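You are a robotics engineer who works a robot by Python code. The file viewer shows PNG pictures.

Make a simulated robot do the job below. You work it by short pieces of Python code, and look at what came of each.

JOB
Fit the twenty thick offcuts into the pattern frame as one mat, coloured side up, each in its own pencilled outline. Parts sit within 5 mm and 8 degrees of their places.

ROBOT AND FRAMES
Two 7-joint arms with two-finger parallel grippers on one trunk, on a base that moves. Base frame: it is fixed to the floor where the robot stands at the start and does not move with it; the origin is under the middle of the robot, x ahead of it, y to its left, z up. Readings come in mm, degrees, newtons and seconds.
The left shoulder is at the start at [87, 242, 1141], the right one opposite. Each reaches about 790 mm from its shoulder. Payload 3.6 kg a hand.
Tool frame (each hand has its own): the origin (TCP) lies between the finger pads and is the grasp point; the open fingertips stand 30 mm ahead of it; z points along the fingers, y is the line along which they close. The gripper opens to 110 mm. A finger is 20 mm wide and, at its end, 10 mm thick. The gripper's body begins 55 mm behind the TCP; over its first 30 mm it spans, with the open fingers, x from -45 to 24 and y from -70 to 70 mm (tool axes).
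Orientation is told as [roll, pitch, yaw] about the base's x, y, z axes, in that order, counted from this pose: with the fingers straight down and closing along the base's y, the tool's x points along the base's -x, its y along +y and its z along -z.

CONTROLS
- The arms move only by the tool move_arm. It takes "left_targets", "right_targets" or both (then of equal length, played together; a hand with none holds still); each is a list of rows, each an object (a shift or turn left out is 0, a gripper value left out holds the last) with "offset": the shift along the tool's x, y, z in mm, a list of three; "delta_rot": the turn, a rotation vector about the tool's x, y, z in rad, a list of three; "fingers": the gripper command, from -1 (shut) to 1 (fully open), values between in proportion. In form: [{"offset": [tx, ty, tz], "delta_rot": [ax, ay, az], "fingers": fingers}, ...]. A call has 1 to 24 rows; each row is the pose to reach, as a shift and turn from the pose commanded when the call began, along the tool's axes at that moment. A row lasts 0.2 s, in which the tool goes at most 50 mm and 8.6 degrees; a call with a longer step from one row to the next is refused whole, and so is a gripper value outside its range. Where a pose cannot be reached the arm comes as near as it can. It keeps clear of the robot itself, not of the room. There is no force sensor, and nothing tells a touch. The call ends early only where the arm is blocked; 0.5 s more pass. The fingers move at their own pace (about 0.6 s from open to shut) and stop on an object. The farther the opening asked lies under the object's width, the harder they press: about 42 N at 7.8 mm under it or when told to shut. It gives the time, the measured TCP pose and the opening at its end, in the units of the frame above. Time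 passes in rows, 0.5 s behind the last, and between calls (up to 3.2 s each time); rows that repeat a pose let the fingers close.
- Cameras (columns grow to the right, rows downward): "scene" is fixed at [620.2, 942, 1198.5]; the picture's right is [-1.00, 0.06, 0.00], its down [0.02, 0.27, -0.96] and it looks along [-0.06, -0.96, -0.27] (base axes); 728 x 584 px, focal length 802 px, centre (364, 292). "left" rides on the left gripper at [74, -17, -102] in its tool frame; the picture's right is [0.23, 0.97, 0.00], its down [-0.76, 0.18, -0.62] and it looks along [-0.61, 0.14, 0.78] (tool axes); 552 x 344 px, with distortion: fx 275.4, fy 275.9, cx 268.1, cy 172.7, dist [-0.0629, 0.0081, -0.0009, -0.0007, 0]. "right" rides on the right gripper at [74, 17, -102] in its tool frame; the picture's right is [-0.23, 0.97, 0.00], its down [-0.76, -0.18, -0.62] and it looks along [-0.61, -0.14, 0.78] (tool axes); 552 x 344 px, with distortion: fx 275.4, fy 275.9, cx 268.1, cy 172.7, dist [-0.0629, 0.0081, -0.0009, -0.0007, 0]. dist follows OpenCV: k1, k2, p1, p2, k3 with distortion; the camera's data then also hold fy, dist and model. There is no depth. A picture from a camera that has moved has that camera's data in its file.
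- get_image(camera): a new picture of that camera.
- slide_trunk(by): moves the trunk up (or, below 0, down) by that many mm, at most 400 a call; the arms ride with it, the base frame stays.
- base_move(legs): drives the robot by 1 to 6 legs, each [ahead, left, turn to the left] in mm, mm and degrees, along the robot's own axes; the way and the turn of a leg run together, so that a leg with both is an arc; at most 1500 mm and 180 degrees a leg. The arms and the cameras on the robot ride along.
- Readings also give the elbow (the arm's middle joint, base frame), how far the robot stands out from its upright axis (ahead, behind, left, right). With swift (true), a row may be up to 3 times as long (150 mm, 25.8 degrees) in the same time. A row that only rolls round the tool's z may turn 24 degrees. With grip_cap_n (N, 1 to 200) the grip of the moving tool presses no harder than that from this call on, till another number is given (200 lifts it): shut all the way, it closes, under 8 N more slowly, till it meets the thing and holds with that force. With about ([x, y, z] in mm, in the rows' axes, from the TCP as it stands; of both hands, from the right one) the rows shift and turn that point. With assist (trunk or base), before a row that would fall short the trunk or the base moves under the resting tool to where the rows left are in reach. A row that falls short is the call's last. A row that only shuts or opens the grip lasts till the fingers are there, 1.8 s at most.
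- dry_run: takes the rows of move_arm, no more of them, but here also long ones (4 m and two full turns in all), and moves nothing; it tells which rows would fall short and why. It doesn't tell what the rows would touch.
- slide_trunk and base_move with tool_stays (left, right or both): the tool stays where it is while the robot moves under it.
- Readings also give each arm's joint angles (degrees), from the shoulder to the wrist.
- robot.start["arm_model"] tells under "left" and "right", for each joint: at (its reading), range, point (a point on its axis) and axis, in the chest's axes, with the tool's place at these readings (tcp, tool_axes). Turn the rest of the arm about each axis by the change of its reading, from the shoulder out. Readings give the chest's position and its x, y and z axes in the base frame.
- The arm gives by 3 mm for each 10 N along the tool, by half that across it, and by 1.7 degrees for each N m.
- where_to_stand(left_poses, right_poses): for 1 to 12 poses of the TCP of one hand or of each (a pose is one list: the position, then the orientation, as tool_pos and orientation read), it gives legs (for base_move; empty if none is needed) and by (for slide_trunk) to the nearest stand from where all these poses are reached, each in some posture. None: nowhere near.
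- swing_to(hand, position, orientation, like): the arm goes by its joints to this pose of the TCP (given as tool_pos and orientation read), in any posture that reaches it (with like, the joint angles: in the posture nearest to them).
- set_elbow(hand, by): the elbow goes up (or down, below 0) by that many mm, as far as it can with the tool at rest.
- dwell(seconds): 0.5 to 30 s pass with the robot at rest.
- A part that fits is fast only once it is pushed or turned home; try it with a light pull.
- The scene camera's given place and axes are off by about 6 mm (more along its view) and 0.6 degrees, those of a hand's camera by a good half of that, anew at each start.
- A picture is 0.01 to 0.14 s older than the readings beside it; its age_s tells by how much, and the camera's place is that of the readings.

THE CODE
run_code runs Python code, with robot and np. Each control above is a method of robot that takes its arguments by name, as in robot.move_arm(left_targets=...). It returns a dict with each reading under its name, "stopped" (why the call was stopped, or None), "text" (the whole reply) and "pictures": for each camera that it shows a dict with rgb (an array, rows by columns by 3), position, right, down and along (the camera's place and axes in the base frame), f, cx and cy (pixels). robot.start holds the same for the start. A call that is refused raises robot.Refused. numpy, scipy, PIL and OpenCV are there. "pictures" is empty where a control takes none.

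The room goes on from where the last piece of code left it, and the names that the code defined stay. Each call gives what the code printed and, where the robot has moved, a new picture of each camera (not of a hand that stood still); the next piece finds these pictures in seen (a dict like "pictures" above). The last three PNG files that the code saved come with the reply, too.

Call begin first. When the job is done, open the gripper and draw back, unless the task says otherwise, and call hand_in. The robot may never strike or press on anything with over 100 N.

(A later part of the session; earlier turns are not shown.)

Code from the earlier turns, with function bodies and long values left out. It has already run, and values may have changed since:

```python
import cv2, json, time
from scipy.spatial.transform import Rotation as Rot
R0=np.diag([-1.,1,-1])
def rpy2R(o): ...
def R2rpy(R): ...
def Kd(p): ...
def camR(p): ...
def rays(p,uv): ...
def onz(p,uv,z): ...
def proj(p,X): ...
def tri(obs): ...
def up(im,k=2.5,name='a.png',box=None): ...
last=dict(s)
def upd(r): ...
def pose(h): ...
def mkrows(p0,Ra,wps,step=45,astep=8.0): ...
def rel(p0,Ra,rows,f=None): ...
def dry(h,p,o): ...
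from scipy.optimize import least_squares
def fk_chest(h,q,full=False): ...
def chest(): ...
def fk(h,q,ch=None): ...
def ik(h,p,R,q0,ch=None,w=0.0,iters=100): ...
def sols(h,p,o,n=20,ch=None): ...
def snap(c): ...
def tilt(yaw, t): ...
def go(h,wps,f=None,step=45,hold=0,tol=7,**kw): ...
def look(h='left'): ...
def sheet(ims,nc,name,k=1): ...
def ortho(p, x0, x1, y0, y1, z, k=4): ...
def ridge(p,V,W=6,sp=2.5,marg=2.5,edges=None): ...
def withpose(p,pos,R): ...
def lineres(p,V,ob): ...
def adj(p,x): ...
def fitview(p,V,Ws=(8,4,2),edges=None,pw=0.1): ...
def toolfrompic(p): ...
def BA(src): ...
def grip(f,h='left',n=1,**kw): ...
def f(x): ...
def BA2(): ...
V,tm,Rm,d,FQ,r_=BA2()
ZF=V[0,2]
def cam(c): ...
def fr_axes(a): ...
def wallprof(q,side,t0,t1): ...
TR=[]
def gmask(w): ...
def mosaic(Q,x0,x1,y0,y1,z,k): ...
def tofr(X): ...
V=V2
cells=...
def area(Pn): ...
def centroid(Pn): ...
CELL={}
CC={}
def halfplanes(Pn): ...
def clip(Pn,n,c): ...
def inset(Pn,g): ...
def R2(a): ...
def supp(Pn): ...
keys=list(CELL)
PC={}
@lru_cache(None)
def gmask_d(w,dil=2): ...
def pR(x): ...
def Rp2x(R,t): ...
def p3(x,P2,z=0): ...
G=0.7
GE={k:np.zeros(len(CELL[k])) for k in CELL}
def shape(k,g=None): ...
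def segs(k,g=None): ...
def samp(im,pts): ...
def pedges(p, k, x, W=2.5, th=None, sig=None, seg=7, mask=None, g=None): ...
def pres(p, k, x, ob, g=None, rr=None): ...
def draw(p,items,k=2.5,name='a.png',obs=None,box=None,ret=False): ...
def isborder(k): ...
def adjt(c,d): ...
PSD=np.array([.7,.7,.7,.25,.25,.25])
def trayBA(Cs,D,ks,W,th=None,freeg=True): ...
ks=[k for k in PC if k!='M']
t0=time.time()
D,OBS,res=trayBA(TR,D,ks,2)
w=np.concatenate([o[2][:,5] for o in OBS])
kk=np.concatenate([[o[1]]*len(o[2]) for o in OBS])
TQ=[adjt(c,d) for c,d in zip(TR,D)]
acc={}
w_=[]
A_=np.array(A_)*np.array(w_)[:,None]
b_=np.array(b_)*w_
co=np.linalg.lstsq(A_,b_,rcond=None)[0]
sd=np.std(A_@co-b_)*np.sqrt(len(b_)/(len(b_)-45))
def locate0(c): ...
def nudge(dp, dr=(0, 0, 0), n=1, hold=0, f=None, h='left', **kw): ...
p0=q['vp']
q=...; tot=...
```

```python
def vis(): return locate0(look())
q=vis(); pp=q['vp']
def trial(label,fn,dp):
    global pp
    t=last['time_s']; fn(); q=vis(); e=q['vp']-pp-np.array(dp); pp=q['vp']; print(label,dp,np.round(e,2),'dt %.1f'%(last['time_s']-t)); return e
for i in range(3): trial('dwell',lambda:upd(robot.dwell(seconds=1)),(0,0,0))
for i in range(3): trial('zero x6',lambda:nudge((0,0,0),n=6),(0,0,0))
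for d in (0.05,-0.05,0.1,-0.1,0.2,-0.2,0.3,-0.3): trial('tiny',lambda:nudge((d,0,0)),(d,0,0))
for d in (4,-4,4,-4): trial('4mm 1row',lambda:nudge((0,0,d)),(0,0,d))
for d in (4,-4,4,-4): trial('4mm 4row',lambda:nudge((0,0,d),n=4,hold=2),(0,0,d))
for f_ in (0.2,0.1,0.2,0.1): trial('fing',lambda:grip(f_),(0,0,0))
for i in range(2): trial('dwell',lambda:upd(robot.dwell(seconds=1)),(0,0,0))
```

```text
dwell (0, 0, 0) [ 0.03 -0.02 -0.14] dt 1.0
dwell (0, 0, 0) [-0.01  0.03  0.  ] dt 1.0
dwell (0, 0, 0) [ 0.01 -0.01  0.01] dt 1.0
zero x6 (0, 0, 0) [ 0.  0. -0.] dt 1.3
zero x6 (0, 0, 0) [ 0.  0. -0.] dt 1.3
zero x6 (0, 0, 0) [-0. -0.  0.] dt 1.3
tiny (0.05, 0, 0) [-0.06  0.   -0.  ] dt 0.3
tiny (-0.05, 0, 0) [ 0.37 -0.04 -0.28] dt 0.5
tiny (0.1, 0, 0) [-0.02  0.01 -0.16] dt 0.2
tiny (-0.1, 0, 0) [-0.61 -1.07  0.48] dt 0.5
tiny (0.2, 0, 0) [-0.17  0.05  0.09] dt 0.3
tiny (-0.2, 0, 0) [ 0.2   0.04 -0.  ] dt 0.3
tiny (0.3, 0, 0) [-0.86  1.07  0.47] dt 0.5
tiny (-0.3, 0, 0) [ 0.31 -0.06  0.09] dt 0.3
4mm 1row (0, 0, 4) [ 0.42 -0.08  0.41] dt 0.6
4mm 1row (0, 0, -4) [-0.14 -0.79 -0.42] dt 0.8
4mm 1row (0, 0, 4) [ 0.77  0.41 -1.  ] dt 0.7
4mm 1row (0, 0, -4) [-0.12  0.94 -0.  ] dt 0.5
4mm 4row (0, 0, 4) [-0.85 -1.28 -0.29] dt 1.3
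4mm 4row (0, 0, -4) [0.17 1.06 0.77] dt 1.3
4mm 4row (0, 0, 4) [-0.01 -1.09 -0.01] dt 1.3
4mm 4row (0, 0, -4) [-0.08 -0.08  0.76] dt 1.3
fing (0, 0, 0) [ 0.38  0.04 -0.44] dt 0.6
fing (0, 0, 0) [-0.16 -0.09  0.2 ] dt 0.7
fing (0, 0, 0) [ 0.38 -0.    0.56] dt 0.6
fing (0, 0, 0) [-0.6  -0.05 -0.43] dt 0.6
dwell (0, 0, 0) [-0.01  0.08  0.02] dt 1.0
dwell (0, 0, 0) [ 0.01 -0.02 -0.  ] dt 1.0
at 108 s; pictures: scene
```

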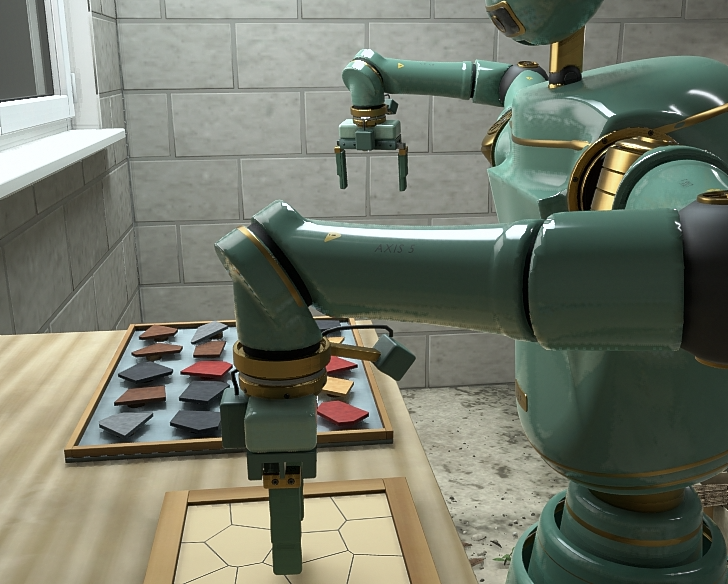

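```python
q=vis(); p0=q['vp']; tot=np.zeros(3); LOG=[]
for dp in [(0,.3,0)]*10+[(0,-.3,0)]*10+[(.3,0,0)]*8+[(-.3,0,0)]*8+[(0,0,-.3)]*8:
    t=last['time_s']; nudge(dp,hold=1); tot+=dp; q=vis(); LOG.append((tot.copy(),q))
    print(np.round(tot,1),'vis',np.round(q['vp']-p0,2),np.round(R2rpy(q['vR']),2),'read',np.round(q['tp']-p0,1),last['left_joint angles'],'%.1f'%(last['time_s']-t))
```

```text
[0.  0.3 0. ] vis [ 0.76  0.98 -0.78] [-0.01  0.1   0.04] read [-0.1  1.3 -1.2] [116.8, 80.1, -106.5, 115.8, 122.1, -102.8, 67.6] 0.7
[0.  0.6 0. ] vis [ 0.88  0.94 -0.91] [0.   0.11 0.02] read [ 0.   1.2 -1.3] [116.8, 80.1, -106.5, 115.8, 122.1, -102.8, 67.6] 0.4
[0.  0.9 0. ] vis [ 0.92  0.9  -0.86] [0.   0.1  0.01] read [ 0.   1.2 -1.3] [116.8, 80.1, -106.5, 115.8, 122.1, -102.8, 67.6] 0.5
[0.  1.2 0. ] vis [ 1.4   1.88 -0.27] [0.   0.09 0.02] read [1.9 1.1 0.3] [116.8, 80.1, -106.5, 115.6, 122.2, -102.9, 67.4] 0.5
[0.  1.5 0. ] vis [ 0.84  2.87 -0.64] [0.01 0.1  0.03] read [ 0.8  2.9 -0.3] [116.8, 80.3, -106.5, 115.6, 122.1, -102.9, 67.2] 0.5
[0.  1.8 0. ] vis [ 0.81  2.92 -0.68] [0.01 0.1  0.03] read [ 0.8  3.  -0.4] [116.8, 80.3, -106.5, 115.6, 122.1, -102.9, 67.2] 0.5
[0.  2.1 0. ] vis [ 0.84  2.87 -0.68] [0.01 0.1  0.02] read [ 0.9  2.9 -0.4] [116.8, 80.3, -106.5, 115.6, 122.1, -102.9, 67.2] 0.5
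[0.  2.4 0. ] vis [ 0.75  3.81 -0.43] [-0.    0.09  0.02] read [ 0.2  3.7 -0.9] [116.8, 80.4, -106.4, 115.6, 122.2, -102.9, 67.1] 0.7
[0.  2.7 0. ] vis [ 0.69  3.81 -0.54] [0.   0.11 0.02] read [ 0.1  3.7 -1. ] [116.8, 80.4, -106.4, 115.6, 122.2, -102.9, 67.1] 0.5
[0. 3. 0.] vis [ 0.71  3.8  -0.53] [0.   0.11 0.01] read [ 0.1  3.7 -0.9] [116.8, 80.4, -106.4, 115.6, 122.2, -102.9, 67.1] 0.5
[0.  2.7 0. ] vis [ 0.73  3.78 -0.51] [0.   0.1  0.01] read [ 0.1  3.7 -0.9] [116.8, 80.4, -106.4, 115.6, 122.2, -102.9, 67.1] 0.5
[0.  2.4 0. ] vis [ 1.09  2.68 -1.  ] [0.02 0.1  0.02] read [ 1.4  1.6 -1.1] [116.7, 80.3, -106.4, 115.6, 122.1, -102.8, 67.2] 0.5
[0.  2.1 0. ] vis [ 1.05  2.71 -0.97] [0.01 0.09 0.01] read [ 1.4  1.6 -1.1] [116.7, 80.3, -106.4, 115.6, 122.1, -102.8, 67.2] 0.5
[0.  1.8 0. ] vis [ 1.41  1.67 -0.37] [0.01 0.1  0.02] read [ 1.7  1.2 -1.1] [116.7, 80.1, -106.4, 115.6, 122.2, -102.9, 67.4] 0.5
[0.  1.5 0. ] vis [ 1.42  1.67 -0.37] [0.01 0.1  0.01] read [ 1.7  1.2 -1.1] [116.8, 80.1, -106.4, 115.6, 122.2, -102.9, 67.4] 0.5
[0.  1.2 0. ] vis [ 1.4   1.68 -0.4 ] [0.01 0.1  0.01] read [ 1.7  1.2 -1.1] [116.7, 80.1, -106.4, 115.6, 122.2, -102.9, 67.4] 0.5
[0.  0.9 0. ] vis [ 1.79  1.69 -0.89] [0.01 0.1  0.02] read [ 2.1  1.2 -1.6] [116.7, 80.0, -106.4, 115.6, 122.1, -102.8, 67.4] 0.5
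[0.  0.6 0. ] vis [ 1.77  1.64 -0.85] [0.01 0.09 0.01] read [ 2.1  1.2 -1.5] [116.7, 80.0, -106.4, 115.6, 122.1, -102.8, 67.4] 0.5
[0.  0.3 0. ] vis [ 1.78  1.64 -0.83] [0.01 0.09 0.01] read [ 2.1  1.2 -1.5] [116.7, 80.0, -106.4, 115.6, 122.1, -102.8, 67.4] 0.5
[ 0. -0.  0.] vis [ 1.14  0.64 -0.31] [ 0.02  0.08 -0.01] read [ 0.9  0.4 -1. ] [116.7, 80.1, -106.4, 115.8, 122.2, -102.9, 67.6] 0.5
[ 0.3 -0.   0. ] vis [ 1.12  0.67 -0.23] [0.01 0.08 0.02] read [ 0.9  0.5 -1. ] [116.7, 80.1, -106.4, 115.8, 122.2, -102.9, 67.7] 0.5
[ 0.6 -0.   0. ] vis [ 1.12  0.68 -0.27] [0.01 0.09 0.02] read [ 0.9  0.5 -1.1] [116.7, 80.1, -106.4, 115.8, 122.2, -102.9, 67.7] 0.5
[ 0.9 -0.   0. ] vis [ 1.12  0.67 -0.27] [0.01 0.09 0.02] read [ 0.9  0.5 -1.1] [116.7, 80.1, -106.4, 115.8, 122.2, -102.9, 67.7] 0.5
[ 1.2 -0.   0. ] vis [ 1.51  0.66 -0.7 ] [0.01 0.1  0.02] read [ 1.3  0.5 -1.5] [116.7, 80.0, -106.4, 115.7, 122.1, -102.8, 67.6] 0.5
[ 1.5 -0.   0. ] vis [ 2.97  0.61 -0.1 ] [-0.01  0.1   0.02] read [ 3.2  0.5 -0.6] [116.7, 79.8, -106.3, 115.4, 122.2, -102.9, 67.6] 0.5
[ 1.8 -0.   0. ] vis [ 2.89  0.56 -0.17] [0.   0.1  0.02] read [ 3.1  0.5 -0.7] [116.7, 79.8, -106.3, 115.4, 122.2, -102.8, 67.6] 0.5
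[ 2.1 -0.   0. ] vis [ 2.87  0.58 -0.17] [-0.    0.1   0.01] read [ 3.1  0.5 -0.7] [116.7, 79.8, -106.3, 115.4, 122.2, -102.9, 67.6] 0.5
[ 2.4 -0.   0. ] vis [ 2.87  0.59 -0.16] [-0.    0.1   0.02] read [ 3.1  0.5 -0.7] [116.7, 79.8, -106.3, 115.4, 122.2, -102.8, 67.6] 0.5
[ 2.1 -0.   0. ] vis [ 2.87  0.58 -0.16] [-0.    0.1   0.02] read [ 3.1  0.5 -0.7] [116.7, 79.8, -106.3, 115.4, 122.2, -102.8, 67.6] 0.5
[ 1.8 -0.   0. ] vis [ 2.63 -0.4  -0.01] [-0.    0.09  0.02] read [ 2.4 -0.9  0.1] [116.7, 79.7, -106.3, 115.6, 122.3, -102.9, 67.8] 0.7
[ 1.5 -0.   0. ] vis [ 2.11  0.51 -0.46] [0.   0.11 0.02] read [ 1.9  1.6 -1.9] [116.6, 79.9, -106.3, 115.6, 122.2, -102.8, 67.6] 0.5
[ 1.2 -0.   0. ] vis [ 2.02  0.59 -0.49] [0.   0.1  0.01] read [ 1.8  1.6 -1.9] [116.6, 79.9, -106.3, 115.6, 122.2, -102.8, 67.6] 0.5
[ 0.9 -0.   0. ] vis [ 2.04  0.6  -0.47] [0.   0.09 0.02] read [ 1.9  1.6 -1.9] [116.6, 79.9, -106.3, 115.6, 122.2, -102.8, 67.6] 0.5
[ 0.6 -0.   0. ] vis [ 2.05  0.59 -0.47] [0.   0.1  0.02] read [ 1.9  1.6 -1.9] [116.6, 79.9, -106.3, 115.6, 122.2, -102.8, 67.6] 0.5
[ 0.3 -0.   0. ] vis [ 1.43  0.55 -0.9 ] [0.01 0.08 0.01] read [ 1.7  0.1 -1.2] [116.6, 80.0, -106.3, 115.7, 122.1, -102.8, 67.6] 0.5
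[-0. -0.  0.] vis [ 1.41  0.61 -0.93] [0.01 0.09 0.02] read [ 1.7  0.1 -1.2] [116.6, 80.0, -106.3, 115.7, 122.1, -102.8, 67.6] 0.5
[-0.  -0.  -0.3] vis [ 1.02  0.1  -1.5 ] [-0.    0.1   0.01] read [ 1.1 -0.3 -1.5] [116.5, 80.0, -106.3, 115.9, 122.0, -102.7, 67.7] 0.8
[-0.  -0.  -0.6] vis [ 0.96  0.19 -1.52] [-0.01  0.11  0.01] read [ 1.1 -0.2 -1.5] [116.5, 80.0, -106.3, 115.9, 122.0, -102.7, 67.7] 0.5
[-0.  -0.  -0.9] vis [ 1.49  1.17 -1.98] [-0.01  0.1   0.03] read [ 0.9  0.5 -2.1] [116.4, 80.0, -106.3, 115.7, 121.9, -102.6, 67.4] 0.5
[-0.  -0.  -1.2] vis [ 1.41  1.14 -1.97] [0.   0.1  0.02] read [ 0.8  0.5 -2.1] [116.4, 80.1, -106.3, 115.7, 121.9, -102.6, 67.4] 0.5
[-0.  -0.  -1.5] vis [ 1.42  1.14 -1.96] [0.   0.1  0.02] read [ 0.8  0.4 -2.1] [116.4, 80.1, -106.3, 115.7, 121.9, -102.6, 67.4] 0.5
[-0.  -0.  -1.8] vis [ 1.43  1.13 -1.96] [0.   0.1  0.02] read [ 0.8  0.4 -2.1] [116.4, 80.1, -106.3, 115.7, 121.9, -102.6, 67.4] 0.5
[-0.  -0.  -2.1] vis [ 1.03  0.08 -1.66] [-0.01  0.09  0.02] read [ 1.8  0.2 -1.9] [116.4, 80.0, -106.3, 115.9, 121.9, -102.6, 67.7] 0.9
[-0.  -0.  -2.4] vis [ 1.6   0.96 -2.24] [-0.    0.1   0.03] read [ 1.6  1.1 -2.5] [116.3, 80.0, -106.3, 115.6, 121.8, -102.5, 67.4] 0.4
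at 131 s; pictures: scene
```

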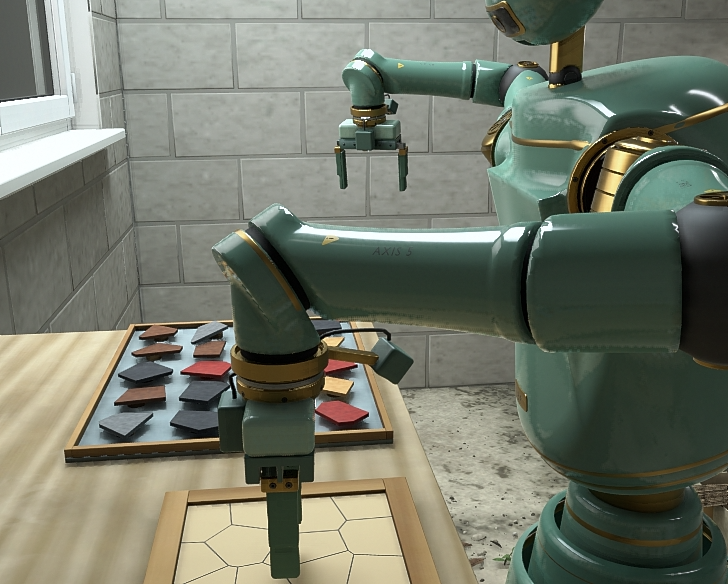

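```python
def pdist(A,B):
    # signed separation of convex polygons (SAT; negative = overlap)
    nA,cA=halfplanes(A); nB,cB=halfplanes(B)
    return max(((B@nA.T).min(0)-cA).max(),((A@nB.T).min(0)-cB).max())
def ccw(Pn): return Pn if area(Pn)>0 else Pn[::-1]
def wpoly(k,x): return p3(x,shape(k))[:,:2]
m2w=lambda l: np.array([(920-(v+.5)/3,180-(u+.5)/3) for u,v in l])
TRAYIN=ccw(m2w([(78,103),(1297,36),(1362,1012),(142,1093)]))
def grasps(k):
    Pn=shape(k); out=[]
    for j,a,b,n in segs(k):
        t=np.array([-n[1],n[0]]); h=Pn@n; iv=np.argmin(h); w=a@n-h[iv]; ts=Pn[iv]@t; ta,tb=sorted((a@t,b@t))
        mg=min(ts-ta,tb-ts)
        al=[np.degrees(np.arctan2(h[i%len(Pn)]-h[iv],abs(Pn[i%len(Pn)]@t-ts))) for i in(iv-1,iv+1)]
        if mg<2: continue
        t0=np.clip(0,ts-3,ts+3)
        out.append(dict(j=int(j),n=n,t=t,w=w,c=t*t0+n*(a@n-w/2),mg=mg,off=t0,al=al,ts=ts-t0))
    return out
def fingers2(c,n,w,mar=0,th=10):
    t=np.array([-n[1],n[0]])
    return [ccw(np.array([c+sg*n*(w/2+d)+t*e for d,e in((0,-10),(0,10),(th+mar,10),(th+mar,-10))])) for sg in(1,-1)]
def trayclear(k,g,mar=3):
    x=PC[k]['x']; R=R2(x[5]); F=fingers2(x[:2]+R@g['c'],R@g['n'],g['w'],mar); nT,cT=halfplanes(TRAYIN)
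    d1=min((cT-f@nT.T).min() for f in F)
    d2=min([pdist(f,wpoly(o,PC[o]['x'])) for f in F for o in PC if o!=k and not PC[o].get('gone')]+[99])
    return d1,d2
for k in keys:
    print(k,np.round(PC[k]['x'][:2]))
    for g in grasps(k):
        ya=np.degrees(np.arctan2(g['n'][1],g['n'][0]))-90; yp=ya+np.degrees(PC[k]['x'][5]); wr=lambda a:(a+180)%360-180
        print('   j%d w %.1f margin %.1f off %.1f angles %s rim %.1f nb %.1f | yaw pick %.0f place %.0f'%(g['j'],g['w'],g['mg'],g['off'],np.round(g['al']),*trayclear(k,g),wr(yp),wr(ya)))
```

```text
A [ 624. -229.]
   j0 w 49.4 margin 16.9 off -12.5 angles [19. 71.] rim 0.6 nb 24.5 | yaw pick 12 place 112
   j3 w 55.2 margin 18.9 off 7.8 angles [71. 13.] rim 0.6 nb 7.7 | yaw pick -97 place 3
B [845. 104.]
   j3 w 55.6 margin 23.4 off 3.3 angles [66. 37.] rim 13.9 nb 14.5 | yaw pick -41 place 160
   j4 w 48.1 margin 25.7 off -3.2 angles [18. 33.] rim -0.2 nb 17.7 | yaw pick 72 place -87
   j5 w 59.2 margin 13.9 off -8.9 angles [37. 77.] rim -3.3 nb 22.8 | yaw pick 176 place 17
C [ 869. -218.]
   j0 w 45.5 margin 23.7 off 2.1 angles [56.  3.] rim 3.0 nb 15.3 | yaw pick -102 place 91
   j2 w 54.0 margin 18.8 off 0.0 angles [55. 56.] rim -11.5 nb 21.8 | yaw pick 22 place -146
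   j4 w 54.4 margin 20.8 off 3.8 angles [69.  3.] rim -2.1 nb 31.5 | yaw pick 147 place -20
D [682. 102.]
   j1 w 58.9 margin 4.5 off 9.0 angles [86. 35.] rim 6.7 nb 20.5 | yaw pick 41 place 179
   j2 w 39.1 margin 23.2 off 5.1 angles [59. 31.] rim 10.0 nb 19.5 | yaw pick 135 place -87
   j3 w 50.8 margin 15.4 off 0.0 angles [35. 59.] rim 15.9 nb 13.0 | yaw pick -104 place 34
E [ 782. -136.]
   j2 w 58.3 margin 17.9 off 0.0 angles [ 4. 48.] rim 79.6 nb 11.4 | yaw pick -2 place -177
   j3 w 39.2 margin 22.1 off 4.9 angles [42.  5.] rim 84.8 nb 6.1 | yaw pick 88 place -87
F [ 854. -139.]
   j1 w 48.3 margin 4.0 off -10.4 angles [37. 34.] rim 23.4 nb 6.6 | yaw pick -129 place 150
   j3 w 40.9 margin 26.1 off 0.0 angles [39. 37.] rim 29.9 nb 20.3 | yaw pick 14 place -68
G [680.  18.]
   j1 w 55.1 margin 24.1 off 0.0 angles [23. 51.] rim 80.4 nb 5.6 | yaw pick 110 place 99
   j2 w 51.8 margin 23.4 off 0.0 angles [48. 13.] rim 78.6 nb 14.0 | yaw pick -151 place -162
   j4 w 53.4 margin 21.6 off 0.0 angles [51. 48.] rim 87.9 nb 10.2 | yaw pick -19 place -30
H [ 704. -224.]
   j1 w 52.0 margin 13.0 off -13.4 angles [25. 11.] rim -7.5 nb 22.7 | yaw pick -28 place 115
   j4 w 52.6 margin 10.1 off 14.5 angles [39. 25.] rim 2.8 nb 8.6 | yaw pick 127 place -89
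   j6 w 63.4 margin 15.0 off -7.4 angles [ 3. 73.] rim 2.4 nb 3.5 | yaw pick -126 place 18
I [694. -63.]
   j0 w 60.9 margin 4.1 off -2.3 angles [30. 38.] rim 79.8 nb 6.6 | yaw pick -92 place 14
   j1 w 56.2 margin 13.0 off -3.2 angles [19. 54.] rim 91.7 nb 19.2 | yaw pick -35 place 71
   j3 w 54.6 margin 12.4 off -3.8 angles [ 2. 30.] rim 91.1 nb 8.1 | yaw pick 58 place 164
   j4 w 57.4 margin 5.8 off 7.3 angles [38. 19.] rim 89.0 nb 8.6 | yaw pick 126 place -128
   j5 w 55.4 margin 11.3 off 4.2 angles [54.  5.] rim 107.8 nb 11.6 | yaw pick -161 place -55
J [608. -62.]
   j0 w 48.3 margin 9.7 off 11.8 angles [79. 16.] rim 5.6 nb 17.2 | yaw pick 29 place 82
   j1 w 47.6 margin 9.6 off -12.3 angles [19. 79.] rim -0.1 nb 5.6 | yaw pick 131 place -177
   j2 w 49.1 margin 4.2 off -14.8 angles [16. 85.] rim -5.2 nb 16.9 | yaw pick -134 place -82
   j3 w 48.1 margin 6.8 off 13.8 angles [82. 19.] rim -5.8 nb 15.1 | yaw pick -69 place -16
K [ 619. -149.]
   j0 w 51.5 margin 5.2 off -13.6 angles [25. 84.] rim 1.8 nb 14.3 | yaw pick -82 place 99
   j3 w 48.8 margin 17.4 off 7.5 angles [70. 25.] rim 7.3 nb 12.4 | yaw pick 73 place -106
   j4 w 46.1 margin 21.9 off 0.0 angles [26. 27.] rim 33.7 nb 16.2 | yaw pick -178 place 3
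L [603.  92.]
   j0 w 61.6 margin 8.8 off -1.2 angles [22. 17.] rim -1.6 nb 21.8 | yaw pick -110 place 35
   j2 w 59.5 margin 7.6 off 0.0 angles [53.  5.] rim 0.3 nb 6.5 | yaw pick 7 place 152
   j3 w 61.9 margin 11.5 off 1.7 angles [35. 22.] rim 7.3 nb 26.1 | yaw pick 48 place -167
   j5 w 42.8 margin 6.5 off -16.3 angles [ 8. 53.] rim -0.3 nb 27.1 | yaw pick 134 place -81
M [ 794. -218.]
   j0 w 53.0 margin 25.8 off 2.5 angles [58. 35.] rim 33.0 nb 7.8 | yaw pick -89 place 80
   j2 w 52.2 margin 27.0 off -2.0 angles [ 9. 58.] rim 0.5 nb 14.5 | yaw pick 33 place -158
   j3 w 58.1 margin 9.6 off -10.8 angles [35. 12.] rim 23.1 nb 11.9 | yaw pick 126 place -65
N [ 699. -144.]
   j0 w 67.8 margin 3.8 off -7.1 angles [33. 43.] rim 78.0 nb 10.8 | yaw pick -65 place 104
   j2 w 58.8 margin 6.7 off -2.7 angles [49. 33.] rim 86.4 nb 16.5 | yaw pick 82 place -109
   j4 w 43.9 margin 17.5 off -7.5 angles [18. 49.] rim 86.4 nb 16.1 | yaw pick -147 place 22
O [855. -53.]
   j1 w 59.2 margin 7.7 off -8.4 angles [26. 21.] rim 7.7 nb -2.5 | yaw pick -117 place 108
   j3 w 56.5 margin 19.3 off 2.6 angles [19. 26.] rim 11.4 nb 20.8 | yaw pick 37 place -98
   j5 w 54.6 margin 5.8 off -16.2 angles [ 1. 78.] rim 17.1 nb 9.2 | yaw pick 139 place 4
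P [764. 103.]
   j1 w 50.4 margin 5.5 off 11.1 angles [61. 23.] rim 2.9 nb 24.5 | yaw pick -32 place 160
   j3 w 56.2 margin 10.8 off -4.9 angles [ 6. 61.] rim 23.3 nb 14.6 | yaw pick 86 place -81
   j4 w 48.5 margin 14.7 off -6.7 angles [23. 31.] rim 0.0 nb 16.0 | yaw pick 171 place 3
Q [841.  25.]
   j0 w 37.9 margin 16.1 off -14.3 angles [ 3. 67.] rim 22.2 nb 13.6 | yaw pick 12 place 93
   j3 w 55.2 margin 17.8 off 2.8 angles [67. 24.] rim 12.6 nb 2.3 | yaw pick -101 place -20
R [769.  18.]
   j0 w 50.4 margin 8.2 off -16.5 angles [13. 59.] rim 90.1 nb 14.7 | yaw pick -100 place 93
   j1 w 59.7 margin 12.7 off 5.2 angles [21. 11.] rim 83.3 nb 6.9 | yaw pick -20 place 173
   j2 w 51.0 margin 3.7 off 18.7 angles [76. 13.] rim 90.1 nb 15.7 | yaw pick 67 place -100
S [773. -59.]
   j0 w 47.4 margin 14.7 off 9.2 angles [31. 10.] rim 111.3 nb 9.9 | yaw pick -17 place 93
   j5 w 56.7 margin 10.4 off 13.2 angles [80. 12.] rim 78.5 nb 0.7 | yaw pick -118 place -7
T [609.  12.]
   j1 w 40.0 margin 10.7 off 13.6 angles [75.  2.] rim 7.0 nb 10.0 | yaw pick -30 place -177
   j2 w 48.2 margin 12.9 off -9.6 angles [15. 75.] rim 12.9 nb 3.0 | yaw pick 74 place -72
at 131 s; pictures: none, as the robot has not moved
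```

```python
PB={k:0.0 for k in keys}
for k in 'SLJ': PB[k]=-0.09
for k in 'BM': PB[k]=0.1
for k in 'DHTK': PB[k]=0.02
def locate_tray(c,Ws=(4,1.5),skip=(),d0=None):
    d=np.array([0,0,0,-0.5,0,0.]) if d0 is None else d0.copy(); dm=np.array([0,0,0,-0.5,-0.1,0.])
    for W in Ws:
        q=adjt(c,d); O=[(k,pedges(q,k,PC[k]['x'],W)) for k in PC if not PC[k].get('gone') and k not in skip and k!='M']; O=[o for o in O if len(o[1])]
        f=lambda d:np.concatenate([(pres(adjt(c,d),k,PC[k]['x'],ob)-PB[k])/0.2 for k,ob in O]+[(d-dm)/np.array([.8,.8,.7,.4,.4,.4])])
        r=least_squares(f,d,loss='soft_l1',f_scale=1.2); d=r.x
    q=adjt(c,d); q['d']=d; q['n']=sum(len(o[1]) for o in O); q['ks']=''.join(o[0] for o in O); q['sd']=np.sqrt(np.diag(np.linalg.inv(r.jac.T@r.jac)))[:3]; q['mad']=np.median(np.abs(r.fun[:-6]))*0.2 if q['n'] else 0
    return q
def fitpiece(q,k,x0,sd=(3,3,.01,1e-4,1e-4,.1),Ws=(3,1.5),mask=None,prior=None):
    x=x0.copy(); sd=np.array(sd); xp=x0 if prior is None else prior
    for W in Ws:
        ob=pedges(q,k,x,W,mask=mask)
        r=least_squares(lambda z:np.r_[(pres(q,k,xp+z*sd,ob)-PB[k])/0.15,z],(x-xp)/sd,loss='soft_l1',f_scale=1.5); x=xp+r.x*sd
    return x,ob,(np.median(np.abs(r.fun[:-6]))*0.15 if len(ob) else 9)
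def fopen(w): return float(np.clip(w/55-1,-1,1))
YAW=[0.0]
def yawR(y): return rpy2R([0,0,y])
def travel(p,yaw,zsafe=905,f=None,step=48):
    p0,Ra=pose('left'); y0=YAW[0]; p=np.array(p,float); wps=[]
    a=np.r_[p0[:2],max(p0[2],zsafe)]; b=np.r_[p[:2],max(p[2],zsafe)]
    if a[2]>p0[2]+1: wps.append((a,yawR(y0),25))
    n=int(max(1,np.ceil(abs(yaw-y0)/8),np.ceil(np.linalg.norm(b-a)/step)))
    wps+=[(a+(b-a)*i/n,yawR(y0+(yaw-y0)*i/n)) for i in range(1,n+1)]
    if b[2]>p[2]+1: wps.append((p,yawR(yaw),20))
    # check first
    rows=mkrows(p0,Ra,wps,50,8.3); sub=rows[::max(1,-(-len(rows)//20))]+[rows[-1]]
    t=robot.dry_run(left_targets=rel(p0,Ra,sub))['text']
    if 'every row' not in t: raise RuntimeError(t)
    while rows:
        ch,rows=rows[:24],rows[24:]; p0,Ra=pose('left')
        r=upd(robot.move_arm(left_targets=rel(p0,Ra,ch,f)))
        e=np.linalg.norm(pose('left')[0]-ch[-1][0])
        if r['stopped'] or e>8: raise RuntimeError('short %s %s'%(e,r['text'][:300]))
    YAW[0]=yaw
class Servo:
    def __init__(s_): s_.m=None; s_.n=0; s_.R=None
    def obs(s_,q):
        s_.n=min(s_.n+1,4); s_.m=q['vp'].copy() if s_.m is None else s_.m+(q['vp']-s_.m)/s_.n; s_.R=q['vR']; s_.v=q['vp'].copy()
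    def to(s_,p,R=None,step=10,**kw):
        dp=p-s_.m; dr=np.zeros(3) if R is None else Rot.from_matrix(R@s_.R.T).as_rotvec(degrees=True)
        n=int(max(1,np.ceil(np.linalg.norm(dp)/step),np.ceil(np.linalg.norm(dr)/4)))
        r=nudge(dp,dr,n=n,hold=kw.pop('hold',1),**kw); s_.m=s_.m+dp
        if R is not None: s_.R=R
        if r['stopped']: raise RuntimeError(r['text'][:300])
GD=2.2
def grasp_pose(k,g,yawhint,x=None,depth=None):
    x=PC[k]['x'] if x is None else x; R=pR(x); n=R@np.r_[g['n'],0]; z=-R[:,2]
    if n@yawR(yawhint)[:,1]<0: n=-n
    Rt=np.stack([np.cross(n,z),n,z],1)
    return R@np.r_[g['c'],30-(GD if depth is None else depth)]+x[:3],Rt
def getg(k,j): return [g for g in grasps(k) if g['j']==j][0]
k='T'; g=getg(k,1); yh=-30
pg,Rg=grasp_pose(k,g,yh); print(pg,R2rpy(Rg))
travel(pg+[0,0,25],R2rpy(Rg)[2],f=fopen(g['w']+9))
t0=time.time(); q=locate_tray(look()); print(time.time()-t0,q['d'],q['n'],q['ks'],q['sd'],q['mad'])
x,ob,mad=fitpiece(q,k,PC[k]['x']); print(x-PC[k]['x'],len(ob),mad)
draw(q,[(kk,PC[kk]['x']) for kk in PC],obs=ob[:,3:5])
```

```text
[596.93025907  18.42844184 847.56117937] [  0.           0.         -30.45924983]
4.031686782836914 [ 0.54211501 -0.9025993  -0.59193652 -1.20929867 -0.33565329 -0.11066632] 74 PDGLTJK [0.08435695 0.10679699 0.09814839] 0.07773866386315023
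[ 6.98180343e-02  3.07057460e-02 -7.58272926e-04  9.70271612e-07
  4.51022145e-06  1.55339158e-03] 21 0.07134112661246565
at 134 s; pictures: scene, left, a.png
```

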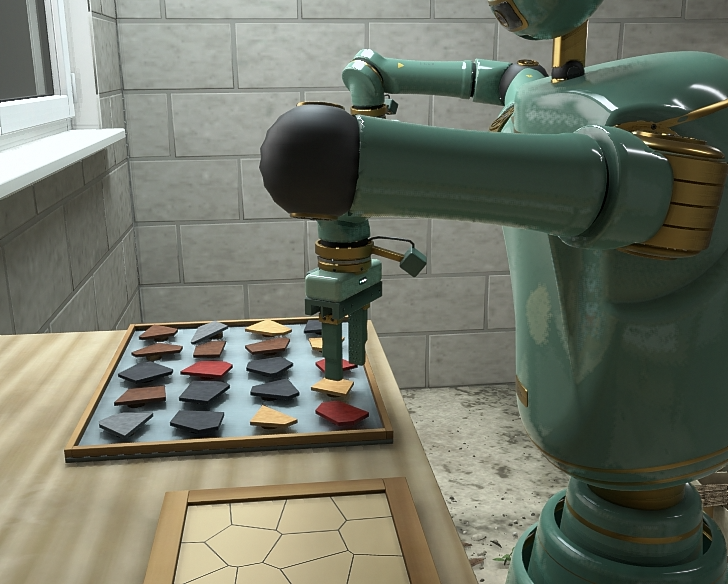

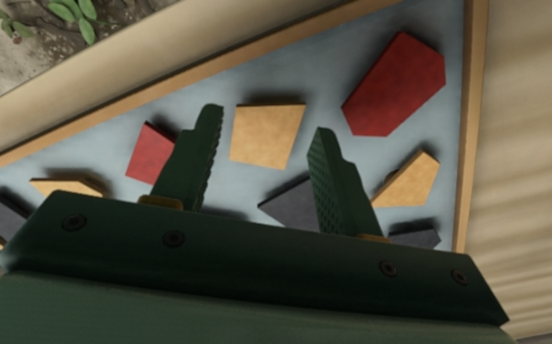

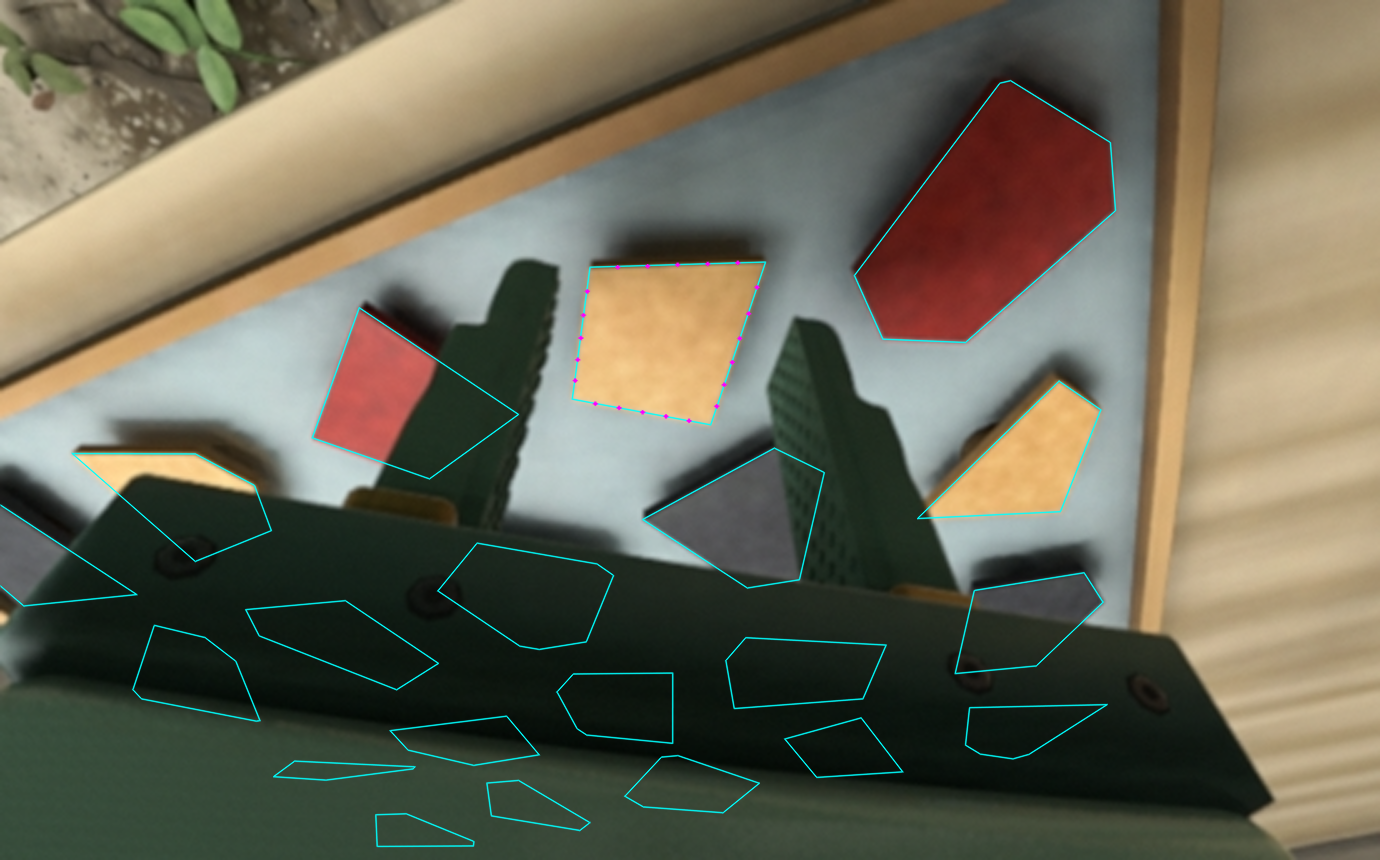

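```python
def approach(k,g,yh,q=None,verbose=True):
    sv=Servo()
    if q is None: q=locate_tray(look())
    x,ob,mad=fitpiece(q,k,PC[k]['x'])
    assert len(ob)>=8 and mad<0.25,(len(ob),mad)
    if np.linalg.norm(x[:2]-PC[k]['x'][:2])>0.6: print('piece moved',x-PC[k]['x'])
    PC[k]['x']=x; pg,Rg=grasp_pose(k,g,yh); sv.obs(q); up_=-Rg[:,2]
    sv.to(pg+up_*7,Rg); q=locate_tray(look()); sv.obs(q)
    if verbose: print(' +7',np.round(Rg.T@(q['vp']-pg),2),np.round(q['sd'],2),q['ks'])
    sv.to(pg,Rg,step=4)
    for i in range(5):
        q=locate_tray(look()); sv.obs(q); e=Rg.T@(q['vp']-pg)
        if verbose: print(' at',np.round(e,2),np.round(q['d'],1),np.round(q['sd'],2),q['ks'],'%.2f'%q['mad'])
        em=Rg.T@(sv.m-pg)
        if abs(e[2])<0.5 and abs(e[1])<0.8 and abs(e[0])<1.5 and abs(em[2])<0.3: break
        sv.to(pg,Rg)
    return sv,q
sv,q=approach(k,g,yh,q)
draw(q,[(k,PC[k]['x'])],5,box=(170,30,390,180))
```

```text
+7 [-1.11 -1.11 -8.93] [0.08 0.1  0.1 ] DGLTJ
 at [-0.32 -0.91 -0.91] [ 0.6 -0.3 -0.  -0.7 -1.   0.1] [0.07 0.09 0.09] DGLTJ 0.07
 at [-0.85 -0.05 -0.93] [ 0.7 -0.2 -1.4 -0.8 -0.5  0.1] [0.07 0.09 0.09] DGLTJ 0.05
 at [-0.39 -0.29 -1.61] [ 0.9 -0.3 -0.4 -0.7 -1.  -0.2] [0.07 0.09 0.1 ] DGLTJ 0.06
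 at [-0.64 -1.56 -0.83] [ 0.2 -1.3 -0.8 -0.8 -0.6  0.2] [0.08 0.1  0.1 ] DGLTJ 0.07
 at [-0.86 -0.49 -0.21] [-0.3 -0.2 -0.4 -0.9 -0.7  0.7] [0.07 0.1  0.09] DGLTJ 0.05
at 139 s; pictures: scene, left, a.png
```

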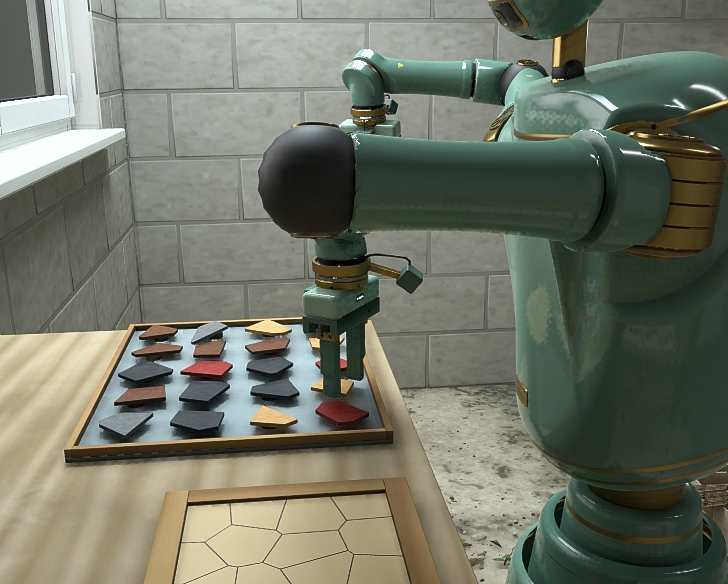

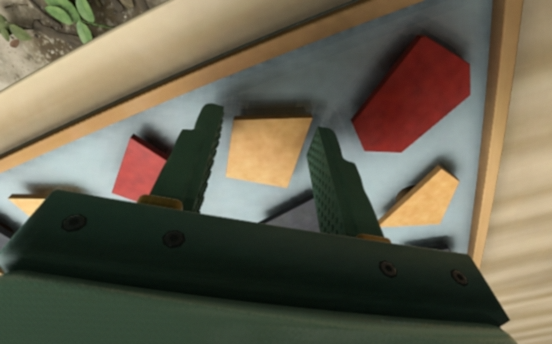

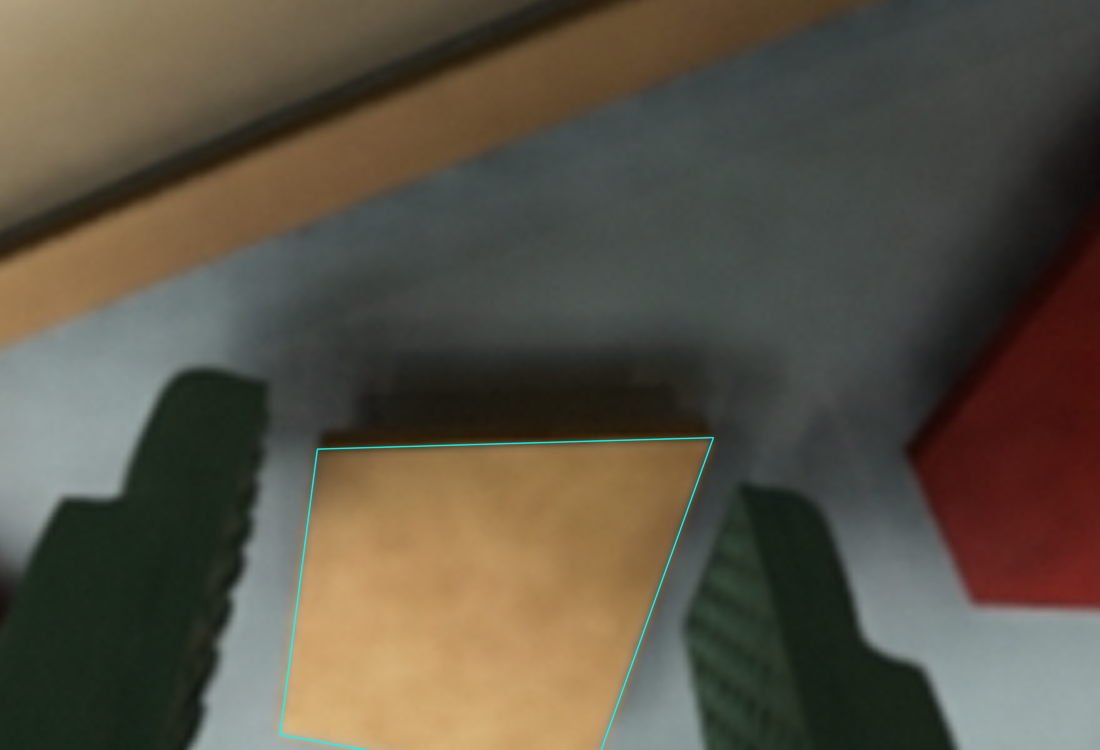

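```python
def inhand(q,x):
    return q['vR'].T@pR(x), q['vR'].T@(x[:3]-q['vp'])
def held_x(q,H): return Rp2x(q['vR']@H[0],q['vp']+q['vR']@H[1])
def hstr(H):
    x=Rp2x(R0@H[0],R0@H[1]); return 'xy %s depth %.2f tilt %s yaw %.2f'%(np.round(H[1][:2],2),30-H[1][2],np.round(np.degrees(x[3:5]),2),np.degrees(x[5]))
print('before',hstr(inhand(q,PC[k]['x'])))
r=grip(-1,grip_cap_n=10); print(last['left_gripper_width'],g['w'])
q=locate_tray(look(),skip=(k,)); x,ob,mad=fitpiece(q,k,PC[k]['x']); H=inhand(q,x); print('closed',hstr(H),len(ob),mad,x-PC[k]['x'])
qc=q
nudge((0,0,30),n=4,hold=1); c=look(); q=adjt(c,np.zeros(6)); print(last['left_gripper_width'])
x,ob,mad=fitpiece(q,k,held_x(q,H),sd=(2,2,.01,1e-4,1e-4,.1)); print('lifted fixed',hstr(inhand(q,x)),len(ob),mad)
x,ob,mad=fitpiece(q,k,held_x(q,H),sd=(2,2,2,.1,.1,.1)); print('lifted free',hstr(inhand(q,x)),len(ob),mad)
a=draw(qc,[(k,held_x(qc,H))],4,box=(170,70,390,210),ret=True); b=draw(q,[(k,held_x(q,H))],4,box=(170,70,390,210),ret=True,obs=ob[:,3:5]); sheet([a,b],2,'a.png')
```

```text
before xy [-12.76   1.51] depth 2.01 tilt [ 0.1  -0.09] yaw 176.68
39.6 39.95663324420357
closed xy [-13.31   0.63] depth 1.74 tilt [ 0.09 -0.3 ] yaw 175.81 11 0.09845150905557791 [ 5.64057655e-02 -7.62325251e-01 -7.25294828e-04  1.91443716e-06
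  5.65141493e-06 -1.50274424e-02]
39.6
lifted fixed xy [-13.4    1.14] depth 1.74 tilt [ 0.09 -0.3 ] yaw 175.05 10 0.14342759838716646
lifted free xy [-13.87   0.18] depth 1.45 tilt [4.21 0.57] yaw 178.20 11 0.10514734599535534
at 141 s; pictures: scene, left, a.png
```

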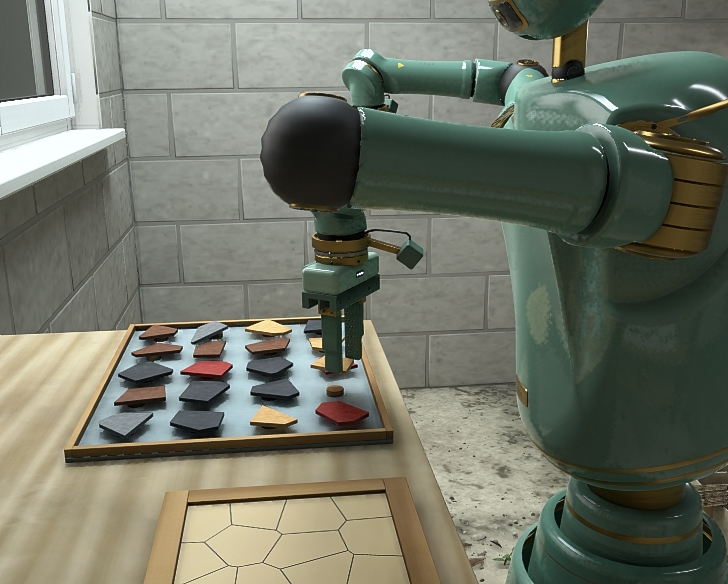

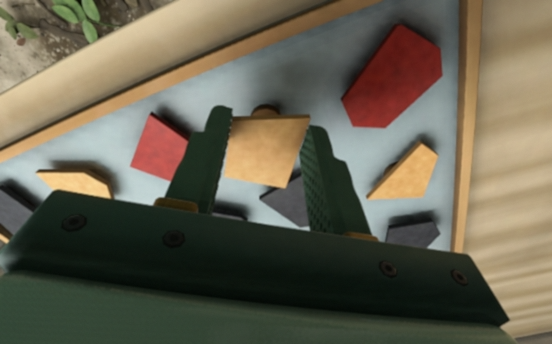

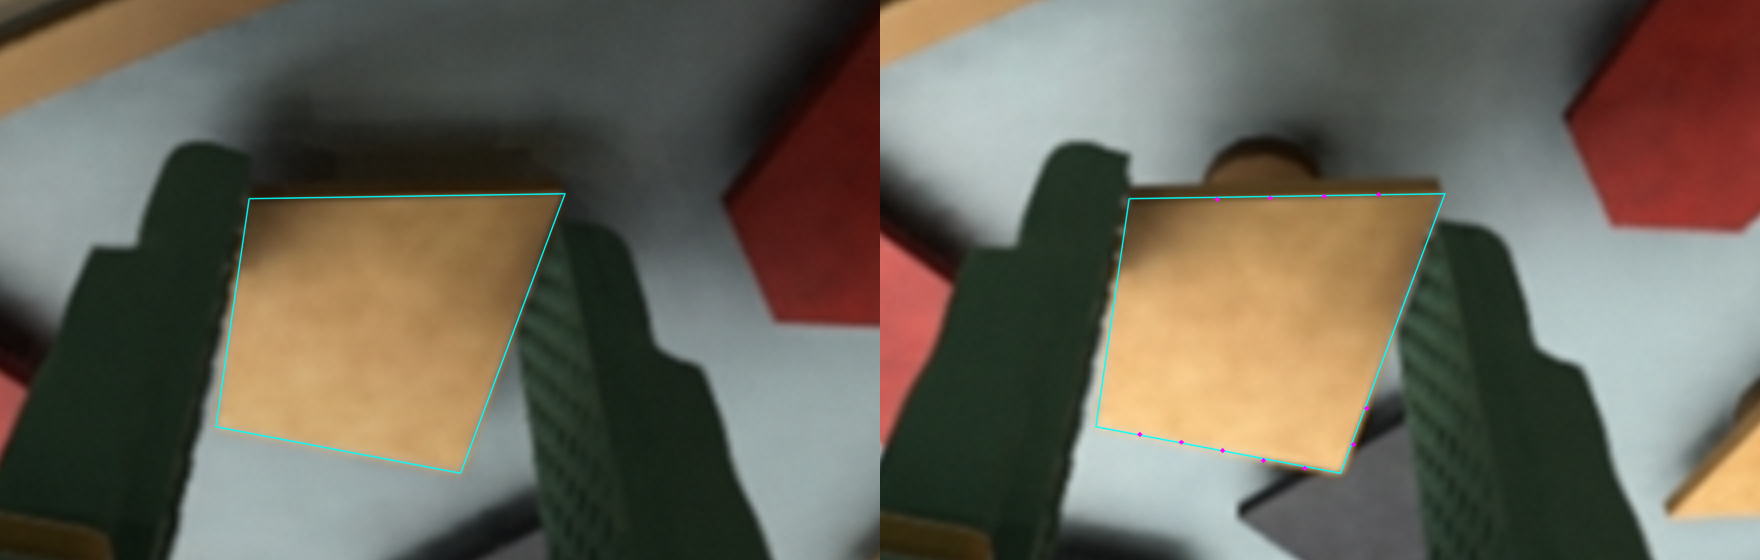

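```python
BODY=np.zeros((344,552),np.uint8); cv2.fillPoly(BODY,[np.array([(0,255),(0,205),(52,188),(472,251),(512,322),(552,344),(0,344)],np.int32)],1); BODY=cv2.dilate(BODY,np.ones((3,3),np.uint8))
def fithand(c,k,H0,sd=(2,2,.01,1e-4,1e-4,.1),Ws=(2.5,1.5),cen=0.25):
    # fit in a fixed fake world in which the tool is at the origin, fingers down
    q=withpose(c,R0@tm,R0@Rm); xp=Rp2x(R0@H0[0],R0@H0[1]); x=xp.copy(); sd=np.array(sd); Pn=shape(k)
    def cres(x):
        Y=p3(x,Pn,-1)[:,1]; return [(Y.max()+Y.min())/2/cen]
    for W in Ws:
        ob=pedges(q,k,x,W,mask=BODY)
        r=least_squares(lambda z:np.r_[(pres(q,k,xp+z*sd,ob)-PB[k])/0.15,z,cres(xp+z*sd)],(x-xp)/sd,loss='soft_l1',f_scale=1.5); x=xp+r.x*sd
    H=(R0.T@pR(x),R0.T@x[:3]); res=r.fun[:len(ob)]*.15
    return H,dict(ob=ob,mad=np.median(np.abs(res)) if len(ob) else 9,n=len(ob),res=res,cen=r.fun[-1]*cen,q=q,x=x)
for cc in (qc,c):
    H1,I=fithand(cc,k,H); print(hstr(H1),I['n'],I['mad'],I['cen'],np.round(I['res'],1),I['ob'][:,0])
    H2,I2=fithand(cc,k,H,sd=(2,2,2,.1,.1,.1)); print('  free',hstr(H2),I2['n'],I2['mad'],I2['cen'])
Hq=fithand(qc,k,H)[0]
PC[k]['gone']=True
def place_pose(k,H,xy,ang,ztop):
    # tool pose that puts the piece level at xy/ang with its top at ztop
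    Rp=Rot.from_rotvec([0,0,ang]).as_matrix(); Rt=Rp@H[0].T
    return np.r_[xy,ztop]-Rt@H[1],Rt
pp,Rp=place_pose(k,H1,CC[k],0,ZF+4+25); print(pp,R2rpy(Rp))
yw=R2rpy(Rp)[2]; yw=yw-360 if yw>110 else yw
travel(pp,yw); print(last['left_joint angles'],last['left_gripper_width'])
c=look(); H2,I=fithand(c,k,H1); print(hstr(H2),I['n'],I['mad'],I['cen'])
H3,I2=fithand(c,k,H1,sd=(2,2,2,.1,.1,.1)); print('  free',hstr(H3),I2['n'],I2['mad'],I2['cen'])
draw(I['q'],[(k,I['x'])],4,box=(130,40,430,230),obs=I['ob'][:,3:5])
```

```text
xy [-13.36   0.47] depth 1.73 tilt [ 0.09 -0.3 ] yaw 175.90 19 0.09796582134863836 -0.22290599545558365 [-0.1 -0.2 -0.2 -0.  -0.2  0.   0.1 -0.   0.2  0.1 -0.2 -0.1 -0.  -0.1
 -0.2 -0.4 -0.   0.3  0.6] [0. 0. 0. 0. 0. 1. 1. 1. 1. 1. 1. 2. 2. 2. 2. 2. 3. 3. 3.]
  free xy [-13.01   0.33] depth 2.35 tilt [-0.07  0.68] yaw 176.09 19 0.07835677057115807 -0.4308154754404878
xy [-13.46   0.67] depth 1.74 tilt [ 0.09 -0.3 ] yaw 176.02 15 0.18766632949822412 -0.06484477366495334 [-0.4 -0.3 -0.3  0.2  0.3  0.2  0.2  0.   0.1 -0.  -0.1 -0.2 -0.1  0.3
  0.5] [0. 0. 0. 0. 0. 1. 1. 1. 2. 2. 2. 2. 2. 3. 3.]
  free xy [-12.78   0.27] depth 2.97 tilt [2.07 1.08] yaw 176.72 16 0.11440509660472445 -0.6271534384419599
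[601.13844357 305.92282227 879.05434093] [-9.47184257e-02  2.98930830e-01 -1.76022593e+02]
[84.1, 74.5, -71.7, 133.3, 122.9, -113.9, -80.6] 39.6
xy [-13.31   0.73] depth 1.74 tilt [ 0.09 -0.3 ] yaw 177.13 9 0.1192224582997125 -0.1733878836699958
  free xy [-15.11   0.79] depth 1.88 tilt [1.16 5.19] yaw 177.81 11 0.07186057264931829 -0.0638724871587506
at 146 s; pictures: scene, left, a.png
```

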